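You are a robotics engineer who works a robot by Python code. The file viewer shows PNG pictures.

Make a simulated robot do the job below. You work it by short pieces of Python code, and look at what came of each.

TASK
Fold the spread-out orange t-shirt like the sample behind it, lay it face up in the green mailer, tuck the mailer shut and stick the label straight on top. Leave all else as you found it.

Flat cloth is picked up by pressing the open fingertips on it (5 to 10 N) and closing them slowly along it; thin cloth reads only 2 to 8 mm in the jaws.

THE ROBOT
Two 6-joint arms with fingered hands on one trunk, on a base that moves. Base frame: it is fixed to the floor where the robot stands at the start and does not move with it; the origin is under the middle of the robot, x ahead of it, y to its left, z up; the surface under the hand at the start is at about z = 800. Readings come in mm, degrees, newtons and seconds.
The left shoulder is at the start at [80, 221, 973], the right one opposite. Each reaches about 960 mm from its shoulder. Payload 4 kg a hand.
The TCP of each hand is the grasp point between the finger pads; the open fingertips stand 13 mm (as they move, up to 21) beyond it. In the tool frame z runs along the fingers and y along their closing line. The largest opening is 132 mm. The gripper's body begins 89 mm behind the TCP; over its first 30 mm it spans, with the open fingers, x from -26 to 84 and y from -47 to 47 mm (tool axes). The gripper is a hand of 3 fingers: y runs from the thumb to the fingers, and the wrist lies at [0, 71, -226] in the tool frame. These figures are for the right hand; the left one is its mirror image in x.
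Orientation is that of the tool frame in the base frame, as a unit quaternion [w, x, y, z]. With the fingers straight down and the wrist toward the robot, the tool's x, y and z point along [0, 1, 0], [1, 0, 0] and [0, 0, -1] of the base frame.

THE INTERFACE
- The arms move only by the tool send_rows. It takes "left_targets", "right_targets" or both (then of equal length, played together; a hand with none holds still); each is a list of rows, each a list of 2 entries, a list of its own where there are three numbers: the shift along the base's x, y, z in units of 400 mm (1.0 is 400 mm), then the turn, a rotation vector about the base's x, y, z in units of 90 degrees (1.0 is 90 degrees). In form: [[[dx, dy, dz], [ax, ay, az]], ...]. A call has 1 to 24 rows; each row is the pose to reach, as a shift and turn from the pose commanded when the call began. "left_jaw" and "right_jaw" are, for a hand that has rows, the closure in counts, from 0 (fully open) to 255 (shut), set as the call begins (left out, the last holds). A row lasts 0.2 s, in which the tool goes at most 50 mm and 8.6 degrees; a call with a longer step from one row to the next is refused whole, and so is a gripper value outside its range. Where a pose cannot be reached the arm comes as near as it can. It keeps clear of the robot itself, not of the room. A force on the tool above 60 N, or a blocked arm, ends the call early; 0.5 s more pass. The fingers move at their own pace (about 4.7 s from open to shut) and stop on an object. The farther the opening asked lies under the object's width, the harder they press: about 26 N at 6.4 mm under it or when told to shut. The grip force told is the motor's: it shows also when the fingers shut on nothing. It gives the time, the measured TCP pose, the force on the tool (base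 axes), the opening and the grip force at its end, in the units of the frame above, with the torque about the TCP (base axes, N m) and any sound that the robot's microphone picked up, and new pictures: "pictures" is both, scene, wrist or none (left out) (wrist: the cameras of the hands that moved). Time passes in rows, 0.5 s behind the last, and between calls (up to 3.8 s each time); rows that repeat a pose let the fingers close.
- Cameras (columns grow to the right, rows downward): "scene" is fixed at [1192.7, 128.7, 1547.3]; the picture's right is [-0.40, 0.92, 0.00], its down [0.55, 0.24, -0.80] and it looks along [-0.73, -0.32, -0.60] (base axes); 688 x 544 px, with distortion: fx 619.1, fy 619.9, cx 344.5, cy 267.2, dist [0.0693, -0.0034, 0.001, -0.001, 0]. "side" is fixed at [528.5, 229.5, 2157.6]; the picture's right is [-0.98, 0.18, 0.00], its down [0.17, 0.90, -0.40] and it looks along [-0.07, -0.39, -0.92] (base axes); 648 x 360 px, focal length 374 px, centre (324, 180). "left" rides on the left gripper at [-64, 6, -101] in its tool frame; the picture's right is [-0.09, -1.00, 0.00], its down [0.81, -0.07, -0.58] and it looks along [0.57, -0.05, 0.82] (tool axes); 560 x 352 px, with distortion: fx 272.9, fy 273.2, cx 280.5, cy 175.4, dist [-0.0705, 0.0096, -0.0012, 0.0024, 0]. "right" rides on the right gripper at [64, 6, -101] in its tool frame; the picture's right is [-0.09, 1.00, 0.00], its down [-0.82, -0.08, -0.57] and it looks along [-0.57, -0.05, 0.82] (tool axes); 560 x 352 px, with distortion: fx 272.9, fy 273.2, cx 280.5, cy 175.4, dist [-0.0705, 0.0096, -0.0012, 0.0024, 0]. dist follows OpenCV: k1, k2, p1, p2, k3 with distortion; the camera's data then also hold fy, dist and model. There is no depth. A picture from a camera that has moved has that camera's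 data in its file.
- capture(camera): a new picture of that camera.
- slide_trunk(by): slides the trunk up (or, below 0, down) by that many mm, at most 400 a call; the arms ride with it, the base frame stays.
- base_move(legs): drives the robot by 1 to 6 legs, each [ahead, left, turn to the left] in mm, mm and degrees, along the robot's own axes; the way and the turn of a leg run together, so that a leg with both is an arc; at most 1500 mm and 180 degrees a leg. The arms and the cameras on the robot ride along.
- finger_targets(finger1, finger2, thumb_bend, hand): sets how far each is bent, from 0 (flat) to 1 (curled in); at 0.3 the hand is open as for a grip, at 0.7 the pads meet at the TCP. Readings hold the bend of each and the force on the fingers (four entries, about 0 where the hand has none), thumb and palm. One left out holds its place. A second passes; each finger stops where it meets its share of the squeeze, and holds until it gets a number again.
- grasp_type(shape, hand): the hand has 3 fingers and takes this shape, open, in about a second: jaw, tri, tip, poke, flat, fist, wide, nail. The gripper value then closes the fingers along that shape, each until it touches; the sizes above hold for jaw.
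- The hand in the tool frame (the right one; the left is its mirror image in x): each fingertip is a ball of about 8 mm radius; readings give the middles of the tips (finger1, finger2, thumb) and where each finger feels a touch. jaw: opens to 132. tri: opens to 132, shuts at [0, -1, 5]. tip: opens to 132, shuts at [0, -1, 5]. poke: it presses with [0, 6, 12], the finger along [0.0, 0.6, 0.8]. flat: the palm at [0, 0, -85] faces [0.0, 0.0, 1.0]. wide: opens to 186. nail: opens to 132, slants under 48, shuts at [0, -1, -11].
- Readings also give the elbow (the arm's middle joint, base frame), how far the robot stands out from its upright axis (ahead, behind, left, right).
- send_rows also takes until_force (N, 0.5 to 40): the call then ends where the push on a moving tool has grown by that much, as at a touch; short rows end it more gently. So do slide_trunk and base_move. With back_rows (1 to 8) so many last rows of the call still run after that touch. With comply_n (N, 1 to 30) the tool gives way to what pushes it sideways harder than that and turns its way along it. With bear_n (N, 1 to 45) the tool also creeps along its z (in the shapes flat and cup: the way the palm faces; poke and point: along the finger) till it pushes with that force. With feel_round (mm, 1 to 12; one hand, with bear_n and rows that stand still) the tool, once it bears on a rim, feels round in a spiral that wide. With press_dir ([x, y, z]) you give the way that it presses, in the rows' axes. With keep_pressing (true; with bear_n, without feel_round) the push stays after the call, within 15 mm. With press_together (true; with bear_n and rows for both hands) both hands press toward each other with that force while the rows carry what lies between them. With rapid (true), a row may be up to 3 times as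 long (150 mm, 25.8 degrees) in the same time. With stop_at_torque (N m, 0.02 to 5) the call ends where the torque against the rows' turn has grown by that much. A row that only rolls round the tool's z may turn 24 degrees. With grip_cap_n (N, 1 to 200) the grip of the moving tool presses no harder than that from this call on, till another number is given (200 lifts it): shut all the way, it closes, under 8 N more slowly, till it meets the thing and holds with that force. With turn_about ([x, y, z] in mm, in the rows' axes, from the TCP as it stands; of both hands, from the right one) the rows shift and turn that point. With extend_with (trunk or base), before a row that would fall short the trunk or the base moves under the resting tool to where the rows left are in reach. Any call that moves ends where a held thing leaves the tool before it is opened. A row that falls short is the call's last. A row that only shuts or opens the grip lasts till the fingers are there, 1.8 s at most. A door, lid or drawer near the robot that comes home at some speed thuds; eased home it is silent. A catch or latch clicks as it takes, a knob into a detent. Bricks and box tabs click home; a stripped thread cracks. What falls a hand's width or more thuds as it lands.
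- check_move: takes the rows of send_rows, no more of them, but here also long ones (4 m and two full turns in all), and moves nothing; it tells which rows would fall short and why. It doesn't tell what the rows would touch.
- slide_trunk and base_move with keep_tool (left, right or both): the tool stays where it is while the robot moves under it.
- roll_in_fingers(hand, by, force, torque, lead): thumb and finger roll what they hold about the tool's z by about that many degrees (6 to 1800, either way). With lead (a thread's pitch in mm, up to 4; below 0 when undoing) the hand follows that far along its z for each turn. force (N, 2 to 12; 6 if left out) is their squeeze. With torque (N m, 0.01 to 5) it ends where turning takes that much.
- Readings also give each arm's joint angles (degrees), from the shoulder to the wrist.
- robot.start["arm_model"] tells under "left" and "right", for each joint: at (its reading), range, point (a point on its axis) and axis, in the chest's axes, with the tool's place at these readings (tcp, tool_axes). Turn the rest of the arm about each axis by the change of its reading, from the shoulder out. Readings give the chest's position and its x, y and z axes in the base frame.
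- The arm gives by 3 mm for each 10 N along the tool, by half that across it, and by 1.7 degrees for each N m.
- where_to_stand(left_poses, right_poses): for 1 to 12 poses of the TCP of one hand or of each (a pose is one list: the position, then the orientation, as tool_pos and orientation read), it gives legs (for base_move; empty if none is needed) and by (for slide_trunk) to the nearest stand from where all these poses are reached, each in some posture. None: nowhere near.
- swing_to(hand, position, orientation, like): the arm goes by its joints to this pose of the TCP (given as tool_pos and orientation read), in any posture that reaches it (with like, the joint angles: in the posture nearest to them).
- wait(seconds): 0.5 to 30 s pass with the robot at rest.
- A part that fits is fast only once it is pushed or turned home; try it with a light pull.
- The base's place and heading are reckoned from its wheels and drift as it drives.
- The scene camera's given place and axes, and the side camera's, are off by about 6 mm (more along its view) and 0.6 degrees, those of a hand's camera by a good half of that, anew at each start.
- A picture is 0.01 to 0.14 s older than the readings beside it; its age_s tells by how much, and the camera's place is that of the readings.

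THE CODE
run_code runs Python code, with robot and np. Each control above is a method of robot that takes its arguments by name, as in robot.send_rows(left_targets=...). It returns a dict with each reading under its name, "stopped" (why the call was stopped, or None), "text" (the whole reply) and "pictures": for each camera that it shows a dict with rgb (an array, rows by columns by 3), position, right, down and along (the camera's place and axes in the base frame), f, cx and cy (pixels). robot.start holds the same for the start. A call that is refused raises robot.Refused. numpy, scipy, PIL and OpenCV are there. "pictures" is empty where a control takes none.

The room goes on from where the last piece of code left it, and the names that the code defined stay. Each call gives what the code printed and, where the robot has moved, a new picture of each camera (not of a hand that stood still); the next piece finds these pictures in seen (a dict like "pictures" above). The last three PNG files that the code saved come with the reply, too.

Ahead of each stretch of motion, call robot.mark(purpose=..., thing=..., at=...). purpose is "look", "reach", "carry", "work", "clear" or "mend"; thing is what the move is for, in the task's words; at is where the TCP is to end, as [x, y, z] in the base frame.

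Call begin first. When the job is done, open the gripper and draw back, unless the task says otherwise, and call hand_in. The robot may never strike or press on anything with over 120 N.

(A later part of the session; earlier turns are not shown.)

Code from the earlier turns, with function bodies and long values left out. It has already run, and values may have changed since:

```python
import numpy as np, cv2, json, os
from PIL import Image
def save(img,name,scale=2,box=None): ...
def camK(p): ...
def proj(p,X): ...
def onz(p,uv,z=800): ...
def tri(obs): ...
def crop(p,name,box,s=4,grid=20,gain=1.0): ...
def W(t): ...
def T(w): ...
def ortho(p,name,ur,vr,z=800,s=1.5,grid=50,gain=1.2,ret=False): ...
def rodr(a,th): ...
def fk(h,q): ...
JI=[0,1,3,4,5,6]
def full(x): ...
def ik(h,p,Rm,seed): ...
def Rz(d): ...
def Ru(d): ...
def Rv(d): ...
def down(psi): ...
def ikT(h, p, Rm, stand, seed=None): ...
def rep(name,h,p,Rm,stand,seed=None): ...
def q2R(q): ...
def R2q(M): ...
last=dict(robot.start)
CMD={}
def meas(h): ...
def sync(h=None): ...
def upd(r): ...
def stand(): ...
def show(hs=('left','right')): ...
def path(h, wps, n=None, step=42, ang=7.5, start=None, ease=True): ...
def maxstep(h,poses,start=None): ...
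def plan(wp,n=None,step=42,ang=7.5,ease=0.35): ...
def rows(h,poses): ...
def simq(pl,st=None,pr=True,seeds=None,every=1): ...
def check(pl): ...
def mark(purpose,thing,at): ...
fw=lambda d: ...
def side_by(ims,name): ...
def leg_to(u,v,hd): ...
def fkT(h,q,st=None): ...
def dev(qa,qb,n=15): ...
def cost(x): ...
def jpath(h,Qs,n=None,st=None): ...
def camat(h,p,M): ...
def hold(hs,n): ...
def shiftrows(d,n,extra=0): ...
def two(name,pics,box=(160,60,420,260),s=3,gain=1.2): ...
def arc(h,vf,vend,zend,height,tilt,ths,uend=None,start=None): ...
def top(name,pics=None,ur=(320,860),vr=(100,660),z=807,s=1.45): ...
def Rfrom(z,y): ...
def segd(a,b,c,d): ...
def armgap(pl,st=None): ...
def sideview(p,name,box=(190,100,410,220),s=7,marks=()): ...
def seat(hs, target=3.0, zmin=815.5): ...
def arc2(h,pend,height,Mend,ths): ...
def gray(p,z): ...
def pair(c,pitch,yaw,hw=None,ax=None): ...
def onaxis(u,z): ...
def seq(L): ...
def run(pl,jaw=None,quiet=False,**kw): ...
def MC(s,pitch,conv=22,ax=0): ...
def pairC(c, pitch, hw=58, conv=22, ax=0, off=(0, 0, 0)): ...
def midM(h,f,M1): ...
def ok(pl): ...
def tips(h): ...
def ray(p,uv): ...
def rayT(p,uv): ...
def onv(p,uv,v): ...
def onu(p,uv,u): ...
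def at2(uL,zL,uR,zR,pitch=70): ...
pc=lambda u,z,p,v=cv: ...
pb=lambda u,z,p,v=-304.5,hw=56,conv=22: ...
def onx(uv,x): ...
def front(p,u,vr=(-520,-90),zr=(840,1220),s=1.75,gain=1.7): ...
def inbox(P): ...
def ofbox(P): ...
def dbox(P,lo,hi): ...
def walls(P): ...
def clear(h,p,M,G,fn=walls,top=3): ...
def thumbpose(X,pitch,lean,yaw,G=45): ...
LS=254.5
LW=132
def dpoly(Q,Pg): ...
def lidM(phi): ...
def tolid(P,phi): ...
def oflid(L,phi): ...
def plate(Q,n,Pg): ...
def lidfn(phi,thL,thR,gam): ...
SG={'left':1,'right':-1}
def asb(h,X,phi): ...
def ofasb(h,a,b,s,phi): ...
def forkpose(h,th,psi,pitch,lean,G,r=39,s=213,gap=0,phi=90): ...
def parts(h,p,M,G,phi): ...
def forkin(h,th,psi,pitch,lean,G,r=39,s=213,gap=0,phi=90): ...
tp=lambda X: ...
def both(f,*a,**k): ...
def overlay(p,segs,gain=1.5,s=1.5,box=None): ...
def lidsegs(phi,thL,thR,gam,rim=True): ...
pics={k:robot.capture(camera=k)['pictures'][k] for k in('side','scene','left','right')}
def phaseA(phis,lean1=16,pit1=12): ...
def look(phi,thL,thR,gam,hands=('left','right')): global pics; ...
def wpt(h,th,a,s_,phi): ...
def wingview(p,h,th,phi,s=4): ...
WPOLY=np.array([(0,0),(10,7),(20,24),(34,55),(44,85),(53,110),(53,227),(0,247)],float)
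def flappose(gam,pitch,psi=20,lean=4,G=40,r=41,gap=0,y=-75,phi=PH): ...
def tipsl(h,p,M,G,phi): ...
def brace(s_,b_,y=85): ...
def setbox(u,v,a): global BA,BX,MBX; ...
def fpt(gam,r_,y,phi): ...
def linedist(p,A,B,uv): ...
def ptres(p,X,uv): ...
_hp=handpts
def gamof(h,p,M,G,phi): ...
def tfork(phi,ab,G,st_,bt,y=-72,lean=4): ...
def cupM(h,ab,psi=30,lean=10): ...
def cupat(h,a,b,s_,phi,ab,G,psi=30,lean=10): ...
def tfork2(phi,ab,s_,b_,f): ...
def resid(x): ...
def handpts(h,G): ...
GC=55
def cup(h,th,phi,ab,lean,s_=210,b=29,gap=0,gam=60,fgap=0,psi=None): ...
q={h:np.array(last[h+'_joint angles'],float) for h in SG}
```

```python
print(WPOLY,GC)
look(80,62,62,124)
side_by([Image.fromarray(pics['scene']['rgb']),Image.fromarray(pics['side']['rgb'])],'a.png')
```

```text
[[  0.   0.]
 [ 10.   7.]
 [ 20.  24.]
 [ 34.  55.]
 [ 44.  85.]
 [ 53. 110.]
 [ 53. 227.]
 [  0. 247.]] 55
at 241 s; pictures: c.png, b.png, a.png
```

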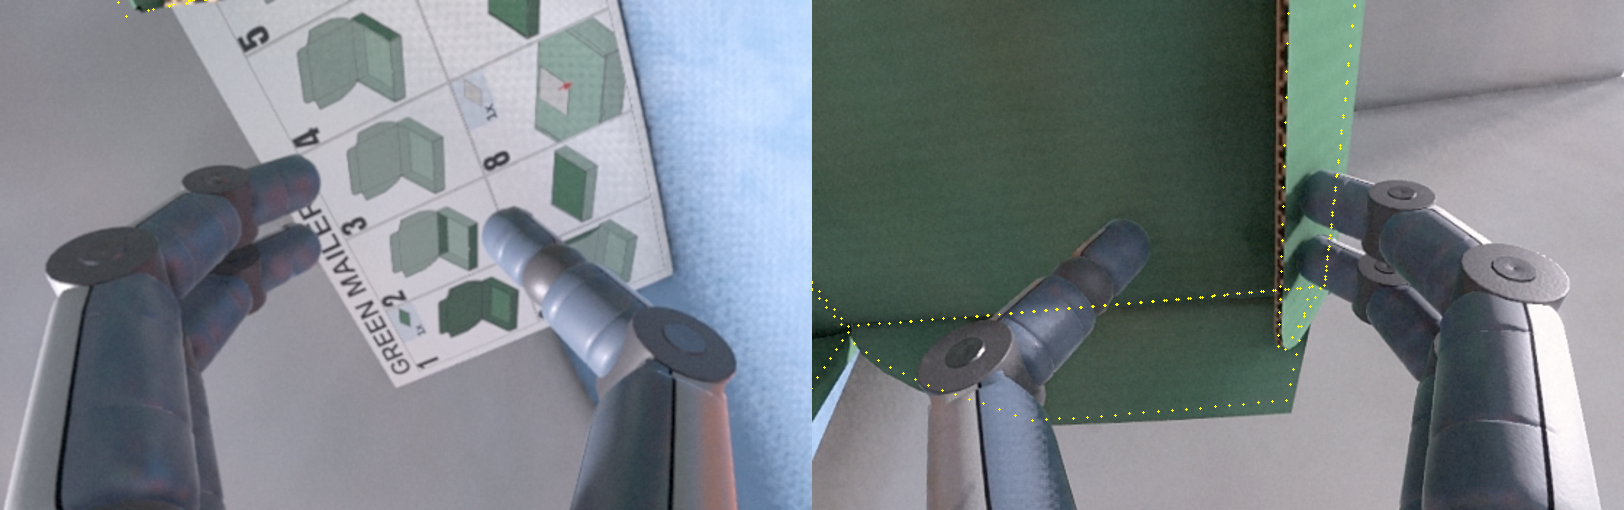

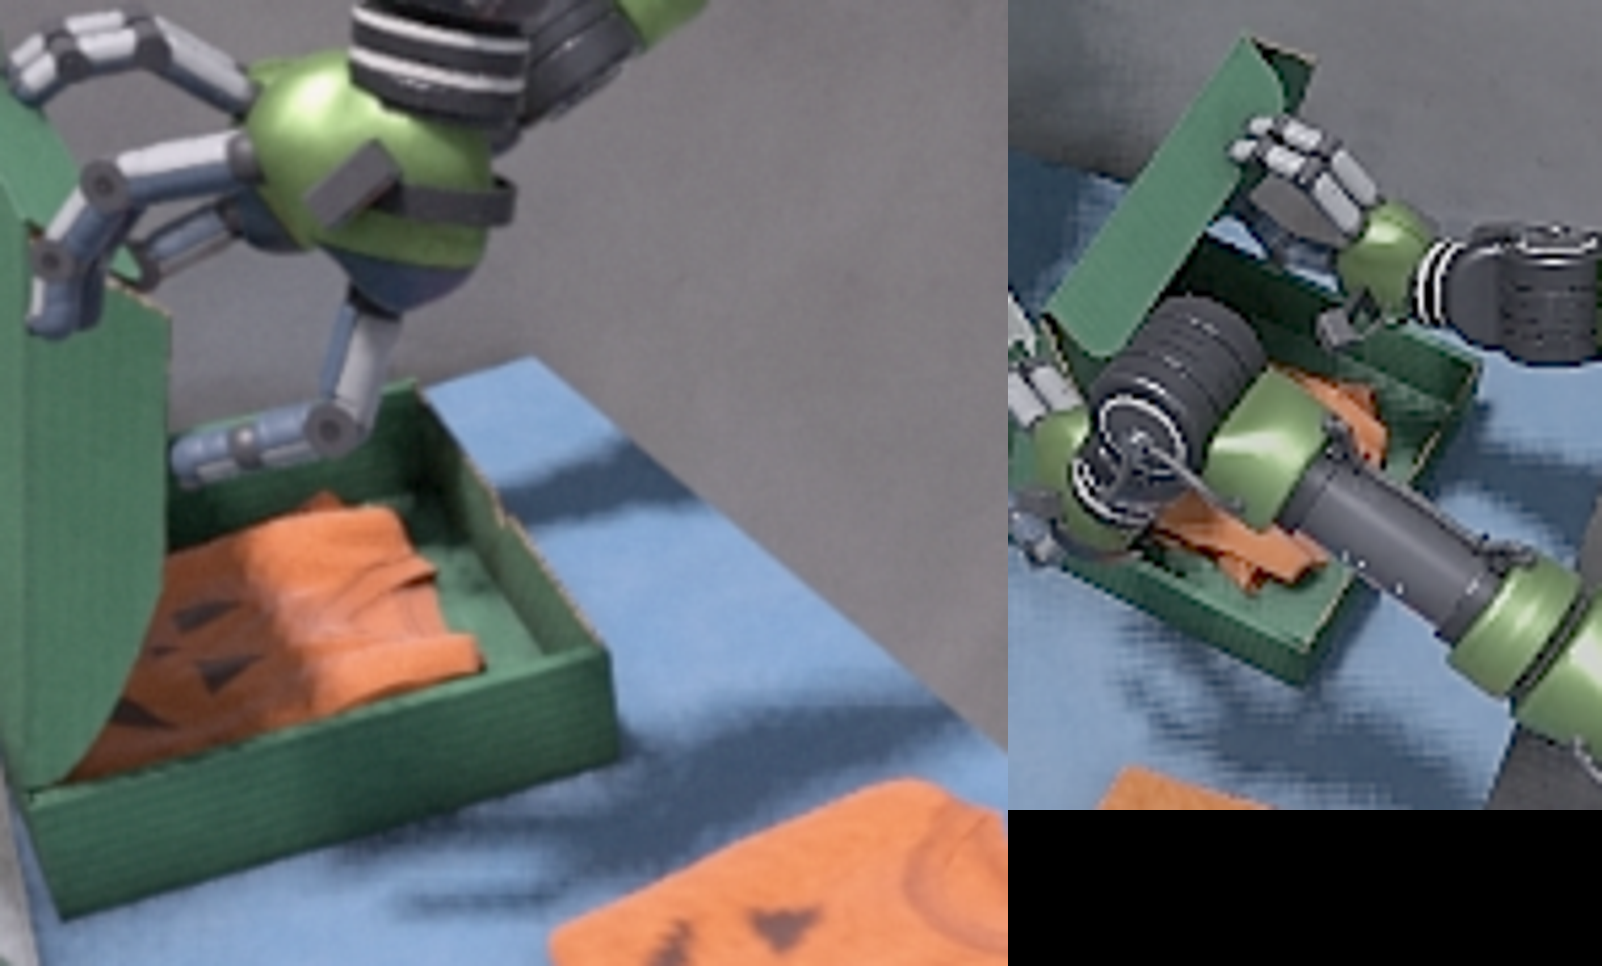

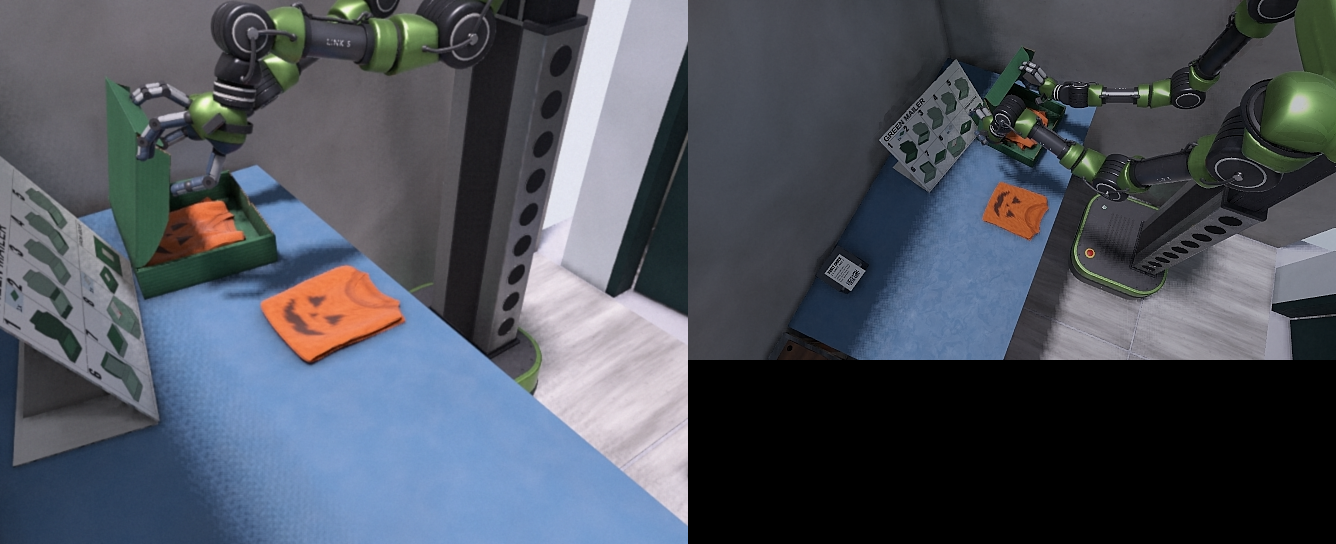

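```python
phi=80
p0,M0=CMD['right']; LM=lidM(phi)
print(tipsl('right',p0,M0,50,phi), gamof('right',p0,M0,50,phi))
for ds,db in((10,0),(20,0),(30,0),(40,0),(50,0),(55,5),(55,20),(55,40),(55,60)):
    p=p0+LM@[ds,0,db]; g=gamof('right',p,M0,50,phi)
    print(ds,db,tipsl('right',p,M0,50,phi),g,clear('right',p,M0,50,lidfn(phi,62,62,max(g,60))))
for h in('left','right'):
    pe,Me=cup(h,62,80,40,2,gap=9,fgap=2); print(h,'entry',pe.round(),cup.psi,tipsl(h,pe,Me,55,phi),clear(h,pe,Me,55,lidfn(phi,62,62,60),5))
    pc,Mc=cup(h,105,80,40,4,fgap=1); print(h,'closed',pc.round(),cup.psi,tipsl(h,pc,Mc,55,phi),clear(h,pc,Mc,55,lidfn(phi,105,105,60),5))
print(tipsl('left',*CMD['left'],50,phi))
```

```text
{'f2': [239, -75, 46], 'f1': [239, -51, 46], 'th': [172, -64, 43]} 125
10 0 {'f2': [249, -75, 46], 'f1': [249, -51, 46], 'th': [182, -64, 43]} 114 [(0.7, 'flap', 'f1d'), (33.8, 'lid', 'td'), (63.4, 'Rwing', 'f2d')]
20 0 {'f2': [259, -75, 46], 'f1': [259, -51, 46], 'th': [192, -64, 43]} 101 [(0.2, 'flap', 'f1d'), (33.8, 'lid', 'td'), (64.9, 'Rwing', 'f2d')]
30 0 {'f2': [269, -75, 46], 'f1': [269, -51, 46], 'th': [202, -64, 43]} 89 [(0.7, 'flap', 'f1d'), (33.8, 'lid', 'td'), (67.5, 'Rwing', 'f2d')]
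40 0 {'f2': [279, -75, 46], 'f1': [279, -51, 46], 'th': [212, -64, 43]} 77 [(0.5, 'flap', 'f1d'), (33.8, 'lid', 'td'), (70.8, 'Rwing', 'td')]
50 0 {'f2': [289, -75, 46], 'f1': [289, -51, 46], 'th': [222, -64, 43]} 67 [(0.8, 'flap', 'f1d'), (33.8, 'lid', 'td'), (70.8, 'Rwing', 'td')]
55 5 {'f2': [294, -75, 51], 'f1': [294, -51, 51], 'th': [227, -64, 48]} 63 [(0.6, 'flap', 'f1d'), (38.8, 'lid', 'td'), (73.1, 'Rwing', 'td')]
55 20 {'f2': [294, -75, 66], 'f1': [294, -51, 66], 'th': [227, -64, 63]} -10 [(9.5, 'flap', 'f1d'), (53.8, 'lid', 'td'), (80.2, 'Rwing', 'td')]
55 40 {'f2': [294, -75, 86], 'f1': [294, -51, 86], 'th': [227, -64, 83]} -10 [(27.9, 'flap', 'f1d'), (73.8, 'lid', 'td'), (89.6, 'Rwing', 'td')]
55 60 {'f2': [294, -75, 106], 'f1': [294, -51, 106], 'th': [227, -64, 103]} -10 [(47.4, 'flap', 'f1d'), (93.8, 'lid', 'td'), (99.1, 'Rwing', 'td')]
left entry [ 706. -177. 1093.] 32.0 {'f2': [244, 143, -29], 'f1': [238, 122, -18], 'th': [210, 171, 29]} [(2.0, 'lid', 'f1d'), (2.9, 'flap', 'f1d'), (4.6, 'Lwing', 'td'), (196.6, 'Lw', 'td'), (204.7, 'back', 'td')]
left closed [ 701. -210. 1093.] 33.0 {'f2': [244, 108, -28], 'f1': [239, 88, -16], 'th': [210, 137, 29]} [(-0.3, 'Lwing', 'td'), (0.8, 'lid', 'f1d'), (1.4, 'flap', 'f1d'), (185.1, 'Rwing', 'cam'), (195.0, 'Lw', 'td')]
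right entry [ 667. -477. 1093.] 32.0 {'f2': [244, -143, -29], 'f1': [238, -122, -18], 'th': [210, -171, 29]} [(2.0, 'lid', 'f1d'), (2.9, 'flap', 'f1d'), (4.6, 'Rwing', 'td'), (46.4, 'room', 'plate'), (196.6, 'Rw', 'td')]
right closed [ 671. -443. 1093.] 33.0 {'f2': [244, -108, -28], 'f1': [239, -88, -16], 'th': [210, -137, 29]} [(-0.3, 'Rwing', 'td'), (0.8, 'lid', 'f1d'), (1.4, 'flap', 'f1d'), (76.2, 'room', 'plate'), (185.1, 'Lwing', 'cam')]
{'f2': [247, 214, 2], 'f1': [242, 194, 15], 'th': [202, 240, 45]}
at 241 s; pictures: none, as the robot has not moved
```

```python
phi=80;LM=lidM(phi);p0,M0=CMD['right']
f0=tolid(p0+M0@[0,33,5],phi); r0=np.hypot(f0[0]-LS,f0[2]); a0=np.degrees(np.arctan2(f0[2],f0[0]-LS)); print(f0,r0,a0)
def arcp(a,r): return p0+LM@[LS+r*np.cos(np.radians(a))-f0[0],0,r*np.sin(np.radians(a))-f0[2]]
def thumbat(h,s,y,b,M,G=55): return oflid([s,y,b],phi)-M@[0,-G/2-9,4],M
Ma=cupM('right',80,8,0);Mb=cupM('right',58,20,0);Mc_=cupM('right',44,32,1)
wpR=[(arcp(88,r0),M0),(arcp(66,r0),M0),(arcp(46,r0+2),M0),(arcp(38,r0+18),M0),thumbat('right',252,-85,76,Ma),thumbat('right',275,-130,74,Mb),thumbat('right',272,-170,42,Mc_),thumbat('right',250,-174,27,cupM('right',40,30,2))]
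pL,ML=cup('left',62,80,40,2,gap=22,fgap=6,s_=212)
pl=plan({'right':wpR},step=30,ang=7)
for i,(p,M) in enumerate(pl['right']): print(i,tipsl('right',p,M,55,phi),clear('right',p,M,55,lidfn(phi,62,62,60),3))
n=len(pl['right']); pl['left']=plan({'left':[(pL,ML)]},n=n)['left']
print(clear('left',pL,ML,55,lidfn(phi,62,62,60),3))
res=armgap(pl); simq({'right':pl['right']}); ok(pl)
```

```text
[239.0057571  -62.7493202   46.23582354] 48.76292588623693 108.52668976794334
0 {'f2': [259, -75, 49], 'f1': [258, -51, 49], 'th': [187, -64, 45]} [(11.6, 'flap', 'f2d'), (36.1, 'lid', 'td'), (66.3, 'Rwing', 'f2d')]
1 {'f2': [277, -75, 45], 'f1': [277, -51, 44], 'th': [205, -64, 41]} [(-6.4, 'flap', 'f2d'), (31.9, 'lid', 'td'), (69.5, 'Rwing', 'f2d')]
2 {'f2': [297, -75, 37], 'f1': [296, -51, 36], 'th': [225, -64, 33]} [(3.9, 'flap', 'f1d'), (23.9, 'lid', 'td'), (66.2, 'Rwing', 'td')]
3 {'f2': [312, -75, 43], 'f1': [312, -51, 43], 'th': [240, -65, 43]} [(16.4, 'flap', 'f1d'), (33.6, 'lid', 'td'), (69.6, 'Rwing', 'td')]
4 {'f2': [317, -77, 48], 'f1': [315, -53, 48], 'th': [244, -70, 56]} [(19.3, 'flap', 'f1d'), (46.8, 'lid', 'td'), (71.8, 'Rwing', 'td')]
5 {'f2': [319, -82, 52], 'f1': [316, -58, 52], 'th': [248, -77, 69]} [(20.9, 'flap', 'f1d'), (59.5, 'lid', 'td'), (72.4, 'Rwing', 'td')]
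6 {'f2': [320, -87, 50], 'f1': [317, -63, 51], 'th': [252, -85, 76]} [(21.4, 'flap', 'f1d'), (66.8, 'lid', 'td'), (70.4, 'Rwing', 'td')]
7 {'f2': [324, -94, 43], 'f1': [320, -71, 45], 'th': [260, -97, 77]} [(24.2, 'flap', 'f1d'), (64.2, 'Rwing', 'td'), (68.1, 'lid', 'td')]
8 {'f2': [328, -104, 34], 'f1': [323, -81, 38], 'th': [269, -113, 76]} [(20.3, 'flap', 'td'), (57.6, 'Rwing', 'td'), (68.1, 'lid', 'td')]
9 {'f2': [328, -115, 26], 'f1': [322, -93, 31], 'th': [275, -128, 74]} [(18.2, 'flap', 'td'), (52.4, 'Rwing', 'td'), (65.3, 'lid', 'f1d')]
10 {'f2': [324, -125, 16], 'f1': [317, -103, 24], 'th': [275, -143, 68]} [(20.2, 'flap', 'td'), (45.1, 'Rwing', 'td'), (57.7, 'lid', 'f1d')]
11 {'f2': [318, -135, 3], 'f1': [311, -113, 12], 'th': [274, -157, 57]} [(23.4, 'flap', 'td'), (38.6, 'Rwing', 'td'), (48.4, 'lid', 'f1d')]
12 {'f2': [311, -141, -10], 'f1': [305, -120, 0], 'th': [273, -167, 46]} [(30.6, 'flap', 'f1d'), (35.3, 'Rwing', 'td'), (40.9, 'lid', 'f1d')]
13 {'f2': [302, -145, -21], 'f1': [296, -125, -11], 'th': [266, -172, 36]} [(28.2, 'flap', 'f1d'), (29.4, 'Rwing', 'td'), (32.6, 'lid', 'f1d')]
14 {'f2': [284, -148, -32], 'f1': [279, -128, -21], 'th': [250, -174, 27]} [(18.4, 'Rwing', 'td'), (19.7, 'flap', 'f1d'), (20.9, 'lid', 'f1d')]
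[(6.9, 'lid', 'f1d'), (9.3, 'flap', 'f1d'), (9.4, 'Lwing', 'f1d')]
arm gap [150 140 131 126 126 129 131 136 143 151 159 165 169 168 165] {'right': 'err 0 marg 4 low 1094', 'left': 'err 0 marg 16 low 1235'}
r 0 [ 634 -384 1078] q [-11  -2  81 -47 -25  53] e0 m64 elb [  77 -412 1192] wr [ 401 -348 1094]
r 1 [ 635 -384 1097] q [-11  -2  85 -42 -27  47] e0 m62 elb [  73 -412 1192] wr [ 402 -348 1112]
r 2 [ 639 -384 1118] q [-11  -2  89 -38 -30  42] e0 m58 elb [  73 -412 1192] wr [ 406 -349 1133]
r 3 [ 629 -384 1132] q [-11  -4  95 -32 -36  35] e0 m52 elb [  60 -415 1191] wr [ 396 -348 1158]
r 4 [ 618 -386 1135] q [-11  -5 101 -25 -46  26] e0 m46 elb [  53 -416 1191] wr [ 390 -351 1187]
r 5 [ 609 -391 1136] q [-10  -5 106 -20 -57  19] e0 m41 elb [  52 -416 1191] wr [ 390 -355 1217]
r 6 [ 605 -397 1139] q [ -9  -4 109 -17 -69  13] e0 m38 elb [  64 -415 1191] wr [ 399 -360 1248]
r 7 [ 606 -407 1145] q [ -7   0 111 -15 -81   6] e0 m34 elb [  84 -412 1192] wr [ 415 -369 1279]
r 8 [ 608 -420 1153] q [ -5   4 112 -15 -91  -1] e0 m24 elb [ 111 -411 1196] wr [ 434 -380 1309]
r 9 [ 610 -434 1157] q [  -4    8  110  -16 -100   -7] e0 m15 elb [ 138 -411 1201] wr [ 456 -390 1330]
r 10 [ 617 -447 1156] q [  -2   11  108  -18 -105  -14] e0 m10 elb [ 161 -413 1208] wr [ 478 -403 1343]
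r 11 [ 628 -461 1155] q [   0   15  104  -19 -108  -21] e0 m7 elb [ 185 -416 1216] wr [ 502 -415 1351]
r 12 [ 639 -471 1153] q [   1   19   99  -21 -110  -26] e0 m5 elb [ 207 -419 1226] wr [ 526 -423 1356]
r 13 [ 650 -477 1148] q [   2   22   95  -20 -111  -27] e0 m4 elb [ 225 -422 1234] wr [ 547 -432 1356]
r 14 [ 662 -481 1133] q [   3   25   89  -19 -110  -27] e0 m5 elb [ 240 -426 1243] wr [ 568 -441 1346]
at 241 s; pictures: scene, side
```

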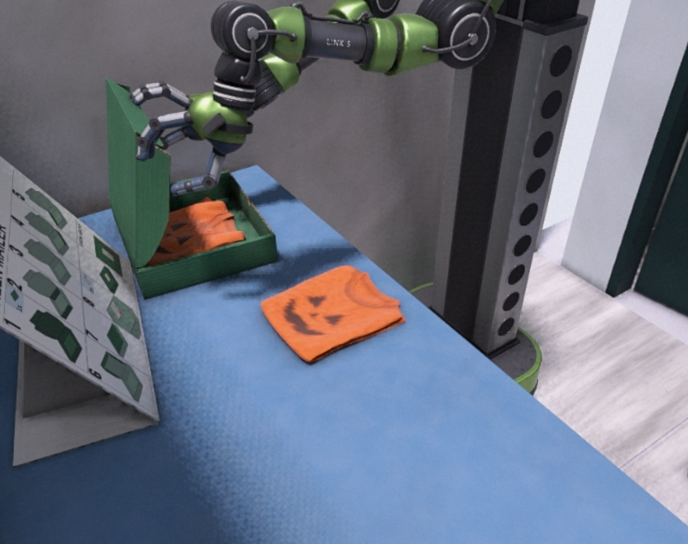

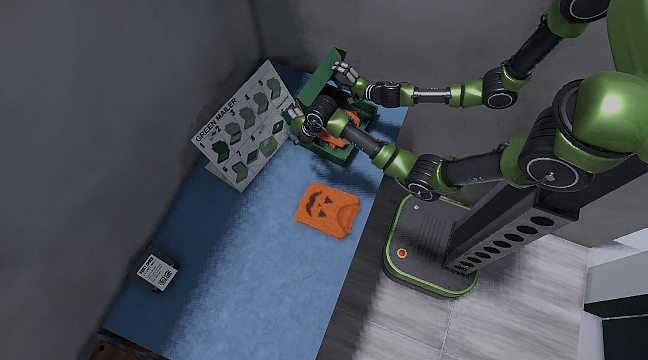

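```python
mark('reach','side wings of the mailer lid',pl['right'][-1][0])
r=run(pl,jaw={'left':149,'right':149})
look(80,62,62,60)
```

```text
right p [ 662.2 -483.  1128.7] y [0.72 0.42 0.56] z [ 0.63 -0.06 -0.77] F [-0.8  1.3 -1.1] gap 54.6 gf 0.1 q [   3   24   90  -19 -110  -27]
left p [ 709.  -161.4 1096. ] y [ 0.6  -0.55  0.58] z [ 0.63 -0.12 -0.77] F [ 0.9  0.3 -0.6] gap 54.6 gf 0.1 q [ -20   35   65  -16 -100  -13]
stopped: None | clock 245.8 | stand [-2.710e+01 -1.973e+02  2.000e-01  5.944e+02]
at 246 s; pictures: scene, right, left, side, c.png, b.png
```

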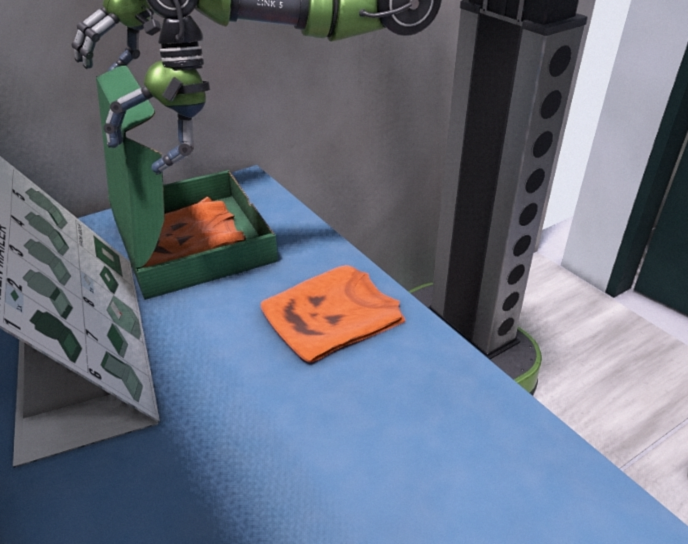

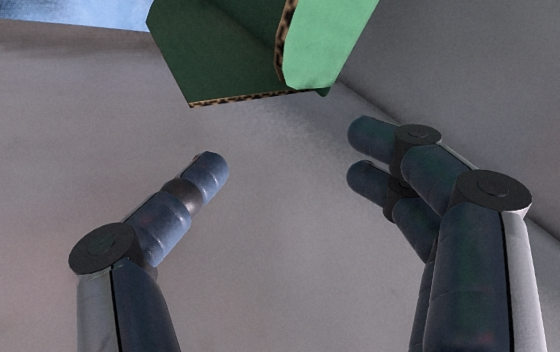

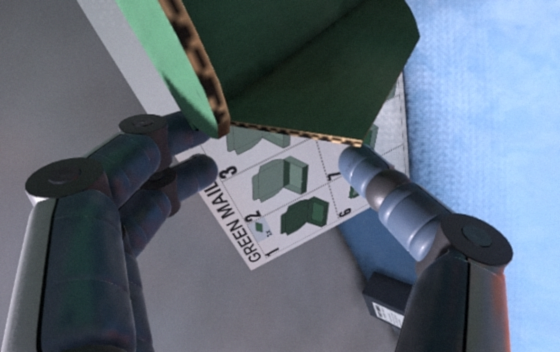

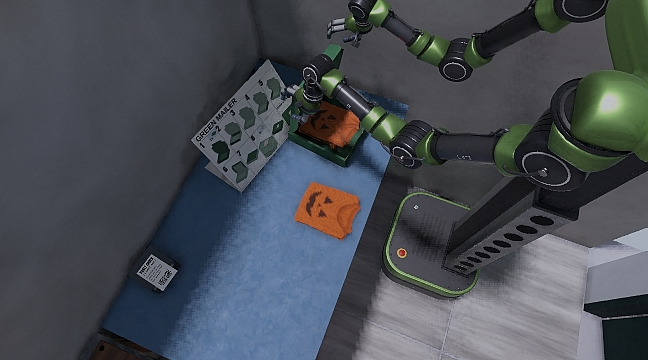

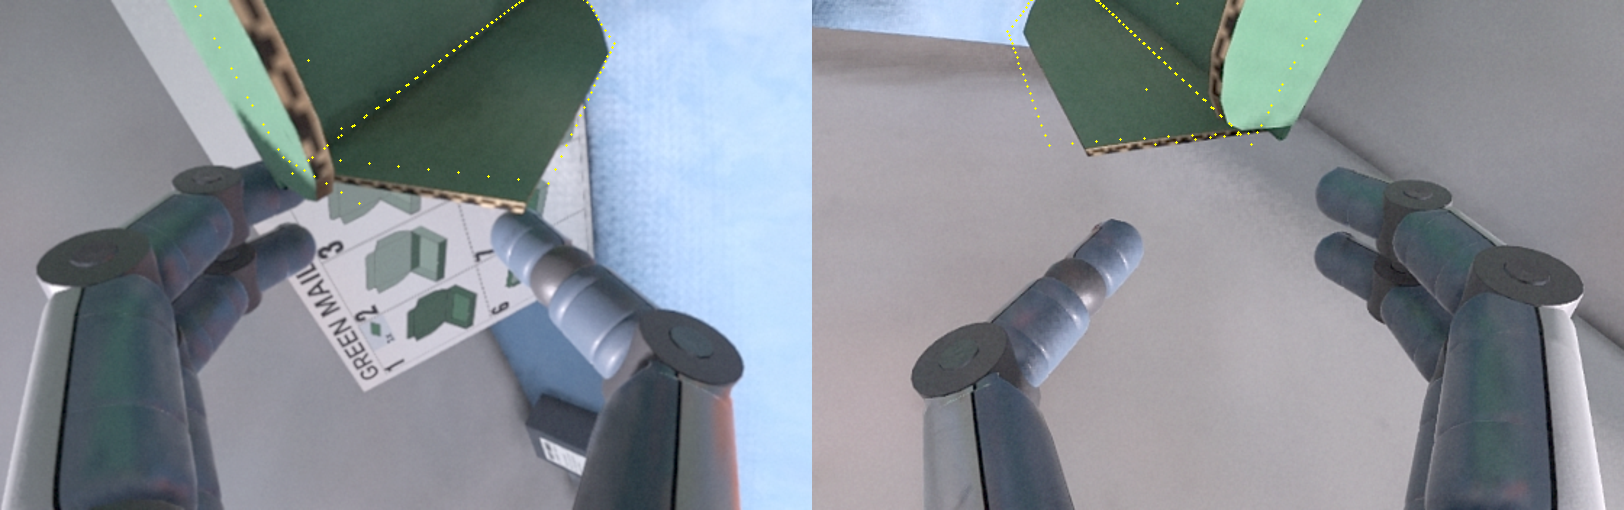

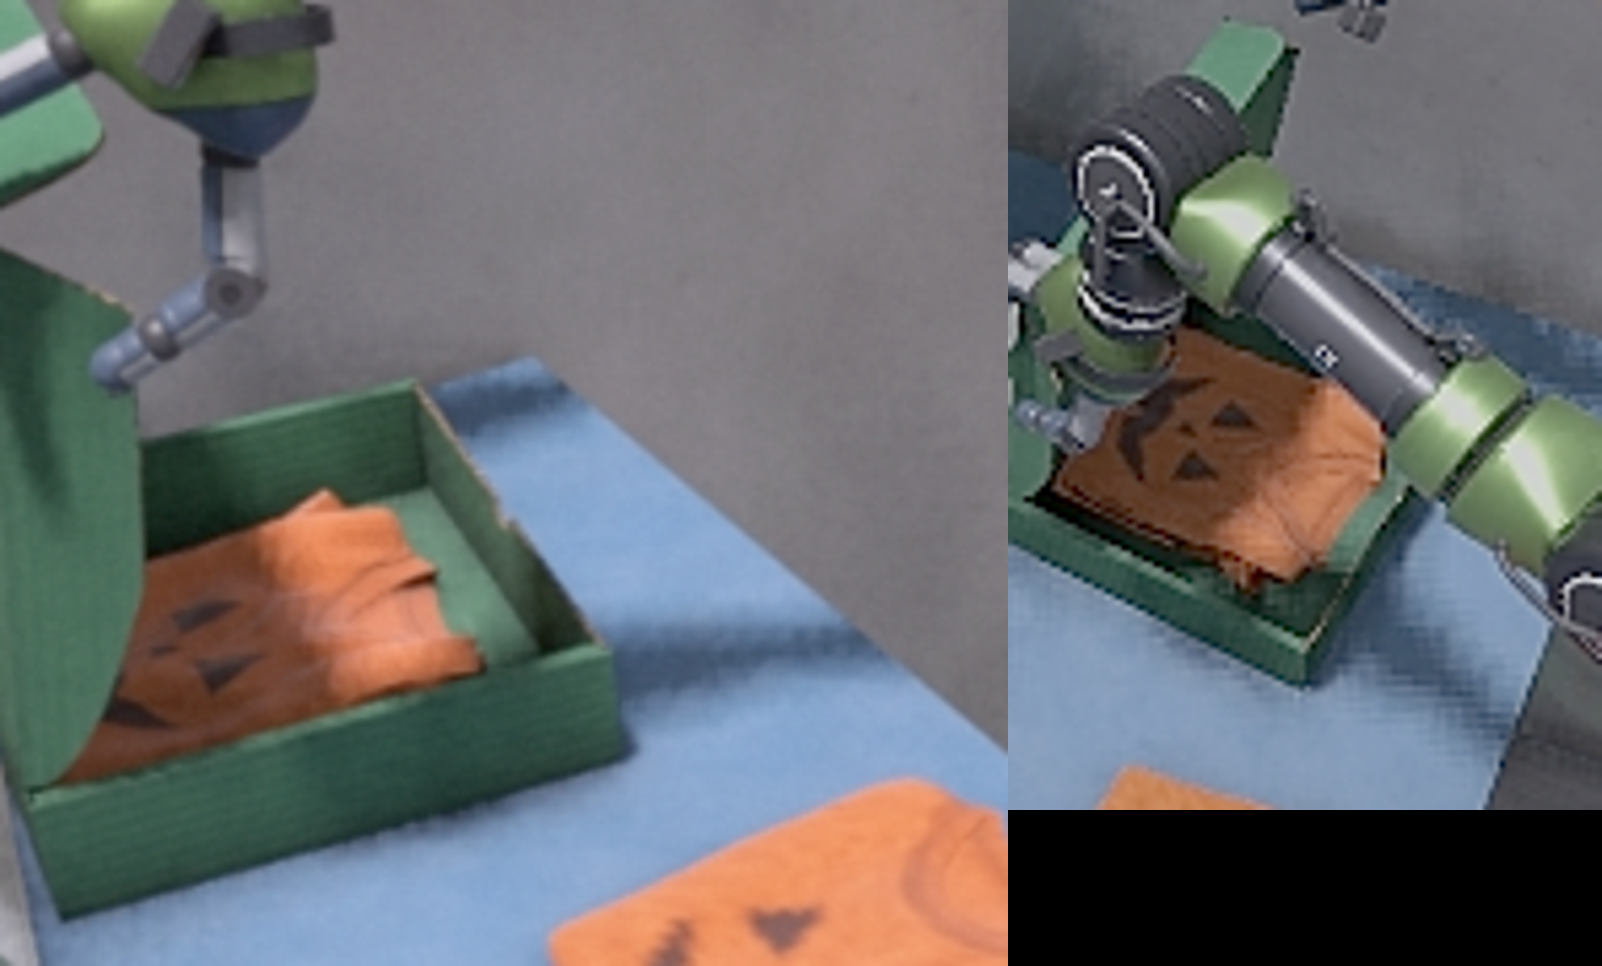

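```python
from scipy.optimize import least_squares
PH=dict(pics)
def wingpt(h,th,a,s_,phi): t=np.radians(th); return ofasb(h,a*np.cos(t),a*np.sin(t),s_,phi)
def res_(x):
    phi,tl,tr,dv=x; setbox(730.8,-332.5+dv,-7.4); o=[]
    o+=list(ptres(pics['left'],wingpt('left',tl,53,227,phi),(362,142)))
    o+=list(ptres(pics['left'],wingpt('left',tl,53,110,phi),(419,38))*0.3)
    o+=list(ptres(pics['right'],wingpt('right',tr,53,227,phi),(190,106)))
    o+=list(ptres(pics['right'],wingpt('right',tr,53,110,phi),(146,25))*0.3)
    o+=list(ptres(pics['right'],oflid((LS,-LW,-1.5),phi),(329,95))*0.7)
    o.append(linedist(pics['left'],wingpt('left',tl,53,227,phi),wingpt('left',tl,0,247,phi),(240,125)))
    o.append(linedist(pics['right'],wingpt('right',tr,53,227,phi),wingpt('right',tr,0,247,phi),(280,93)))
    return np.array(o)
f=least_squares(res_,[81,62,62,0]); print(f.x.round(1),res_(f.x).round(1))
x=f.x
side_by([overlay(pics[k],lidsegs(x[0],x[1],x[2],60),s=1.45) for k in('left','right')],'c.png')
setbox(730.8,-332.5,-7.4)
for h in('left','right'): print(h,tipsl(h,*meas(h),55,x[0]),last[h+'_finger forces'])
```

```text
[82.1 63.1 54.9  5.1] [ 1.  -0.9  0.2  0.1  0.   0.  -0.4 -0.4  0.1 -0.2 -0.2  0.  -0.7 -0.1
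 -1.  -0.8 -1. ]
left {'f2': [248, 161, -22], 'f1': [243, 140, -12], 'th': [211, 184, 37]} [0.0, 0.0, 0.1, 0.0, 0.1, 0.0]
right {'f2': [281, -150, -21], 'f1': [275, -130, -11], 'th': [245, -176, 37]} [0.0, 0.1, 0.0, 0.0, 0.0, 0.1]
at 246 s; pictures: c.png
```

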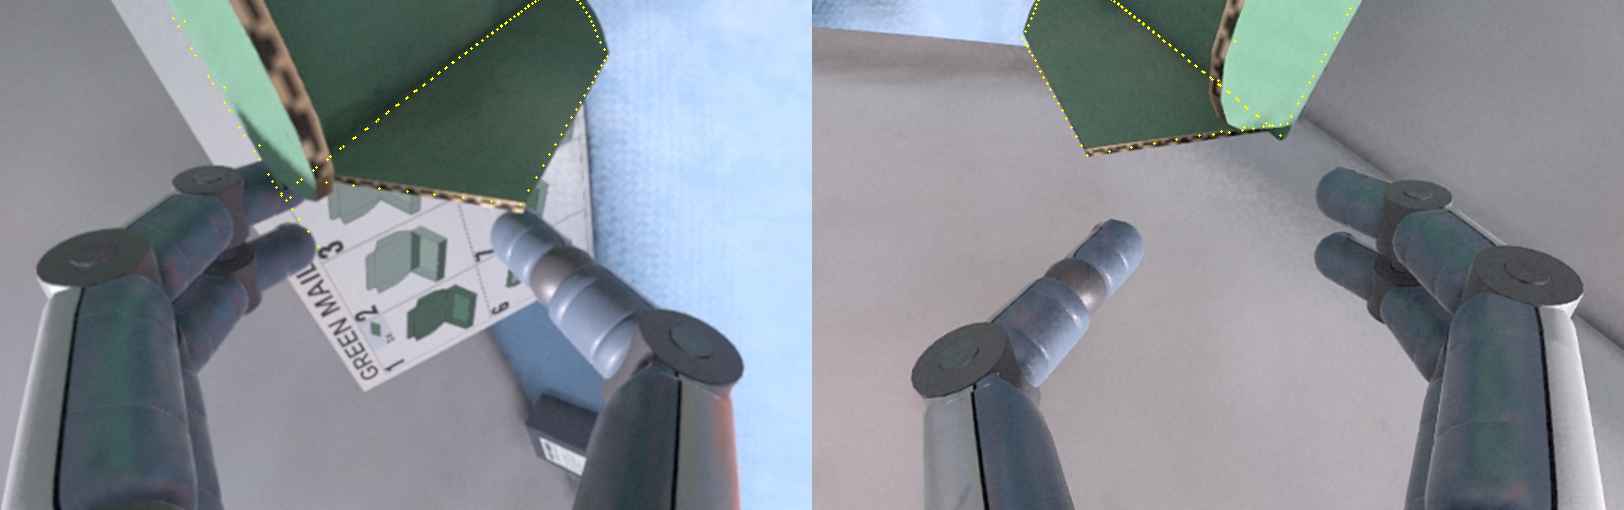

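```python
setbox(730.8,-327.8,-7.4); phi=82
eR=cup('right',55,phi,40,2,gap=8,fgap=3); eL=cup('left',63,phi,40,2,gap=8,fgap=3)
plA=plan({'right':[eR],'left':[eL]},n=3)
for h,th in(('left',63),('right',55)):
    for p,M in plA[h]: print(h,tipsl(h,p,M,55,phi),clear(h,p,M,55,lidfn(phi,63,55,60),3))
plB={h:[cup(h,th,phi,40,ln,fgap=fg) for th,ln,fg in ((66 if h=='left' else 62,2,3),(78,3,2.5),(90,3.5,2),(100,4,1.5),(105,4,1))] for h in('left','right')}
for h in plB:
    for p,M in plB[h]: print(h,tipsl(h,p,M,55,phi))
pl={h:plA[h]+plB[h] for h in plA}
print([maxstep(h,pl[h]) for h in pl]); armgap(pl); print(ok(pl))
```

```text
left {'f2': [247, 153, -25], 'f1': [242, 132, -15], 'th': [211, 176, 34]} [(-0.8, 'lid', 'f1d'), (0.7, 'flap', 'f1d'), (3.5, 'Lwing', 'f1d')]
left {'f2': [247, 147, -28], 'f1': [241, 126, -17], 'th': [210, 172, 31]} [(1.4, 'lid', 'f1d'), (2.4, 'flap', 'f1d'), (6.0, 'Lwing', 'td')]
left {'f2': [246, 144, -29], 'f1': [241, 123, -19], 'th': [210, 169, 29]} [(2.9, 'lid', 'f1d'), (3.4, 'Lwing', 'td'), (3.7, 'flap', 'f1d')]
right {'f2': [274, -152, -25], 'f1': [268, -132, -14], 'th': [238, -178, 33]} [(7.5, 'flap', 'f1d'), (8.1, 'lid', 'f1d'), (8.8, 'Rwing', 'td')]
right {'f2': [257, -151, -27], 'f1': [252, -130, -17], 'th': [221, -176, 31]} [(3.3, 'lid', 'f1d'), (4.2, 'Rwing', 'td'), (4.5, 'flap', 'f1d')]
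right {'f2': [246, -151, -29], 'f1': [241, -130, -19], 'th': [210, -176, 29]} [(2.9, 'lid', 'f1d'), (3.2, 'Rwing', 'td'), (3.7, 'flap', 'f1d')]
left {'f2': [246, 134, -29], 'f1': [241, 113, -19], 'th': [210, 159, 29]}
left {'f2': [247, 126, -29], 'f1': [241, 105, -18], 'th': [210, 151, 29]}
left {'f2': [247, 119, -29], 'f1': [241, 98, -18], 'th': [210, 145, 29]}
left {'f2': [247, 113, -28], 'f1': [242, 93, -17], 'th': [210, 140, 29]}
left {'f2': [247, 110, -28], 'f1': [241, 90, -17], 'th': [210, 137, 29]}
right {'f2': [246, -137, -29], 'f1': [241, -116, -19], 'th': [210, -162, 29]}
right {'f2': [247, -126, -29], 'f1': [241, -105, -18], 'th': [210, -151, 29]}
right {'f2': [247, -119, -29], 'f1': [241, -98, -18], 'th': [210, -144, 29]}
right {'f2': [247, -113, -28], 'f1': [242, -93, -17], 'th': [210, -140, 29]}
right {'f2': [247, -110, -28], 'f1': [241, -90, -17], 'th': [210, -137, 29]}
[np.float64(0.34514437628707006), np.float64(0.20838225817336423)]
arm gap [159 152 148 124 109  98  90  86] {'right': 'err 0 marg 7 low 1241', 'left': 'err 0 marg 16 low 1287'}
True
at 246 s; pictures: scene, side
```

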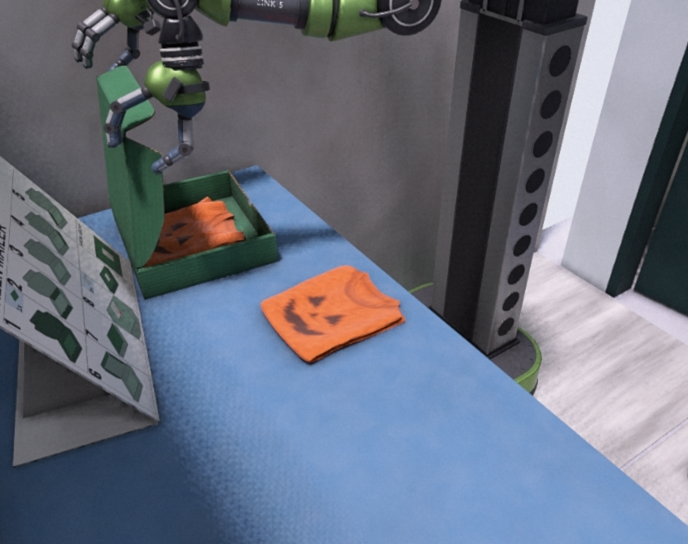

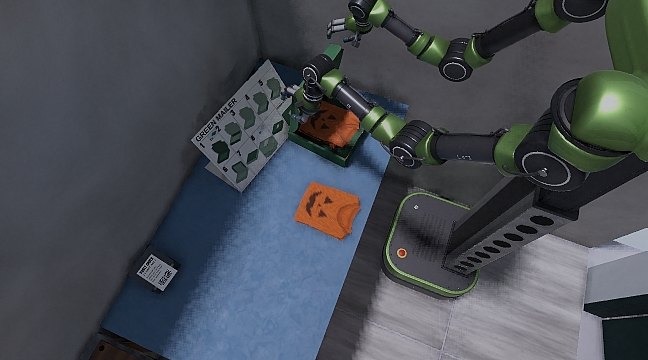

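```python
LM=lidM(phi)
pl['left'][0]=(pl['left'][0][0]+LM@[0,3,-5],pl['left'][0][1]); pl['left'][1]=(pl['left'][1][0]+LM@[0,1,-2],pl['left'][1][1])
mark('work','side wings of the mailer lid',pl['right'][-1][0])
r=run(pl)
for h in('left','right'): print(h,tipsl(h,*meas(h),55,phi),last[h+'_finger forces'])
look(82,105,105,60)
```

```text
right p [ 678.5 -443.3 1091. ] y [0.7  0.43 0.57] z [ 0.64 -0.02 -0.77] F [-2.2 -1.9 -0.2] gap 55.8 gf 0.0 q [  -1   25   82  -18 -104  -23]
left p [ 708.8 -204.8 1096.7] y [ 0.56 -0.59  0.58] z [ 0.63 -0.15 -0.76] F [2.1 2.7 0.1] gap 55.5 gf 0.1 q [-23  38  61 -17 -98 -13]
stopped: None | clock 248.0 | stand [-2.740e+01 -1.974e+02  2.000e-01  5.944e+02]
left {'f2': [248, 111, -28], 'f1': [243, 90, -17], 'th': [211, 138, 29]} [0.3, 0.0, 0.1, 0.0, 2.6, 0.0]
right {'f2': [242, -113, -28], 'f1': [236, -92, -17], 'th': [206, -140, 29]} [0.1, 0.0, 0.0, 0.0, 2.6, 0.0]
at 248 s; pictures: scene, right, left, side, c.png, b.png
```

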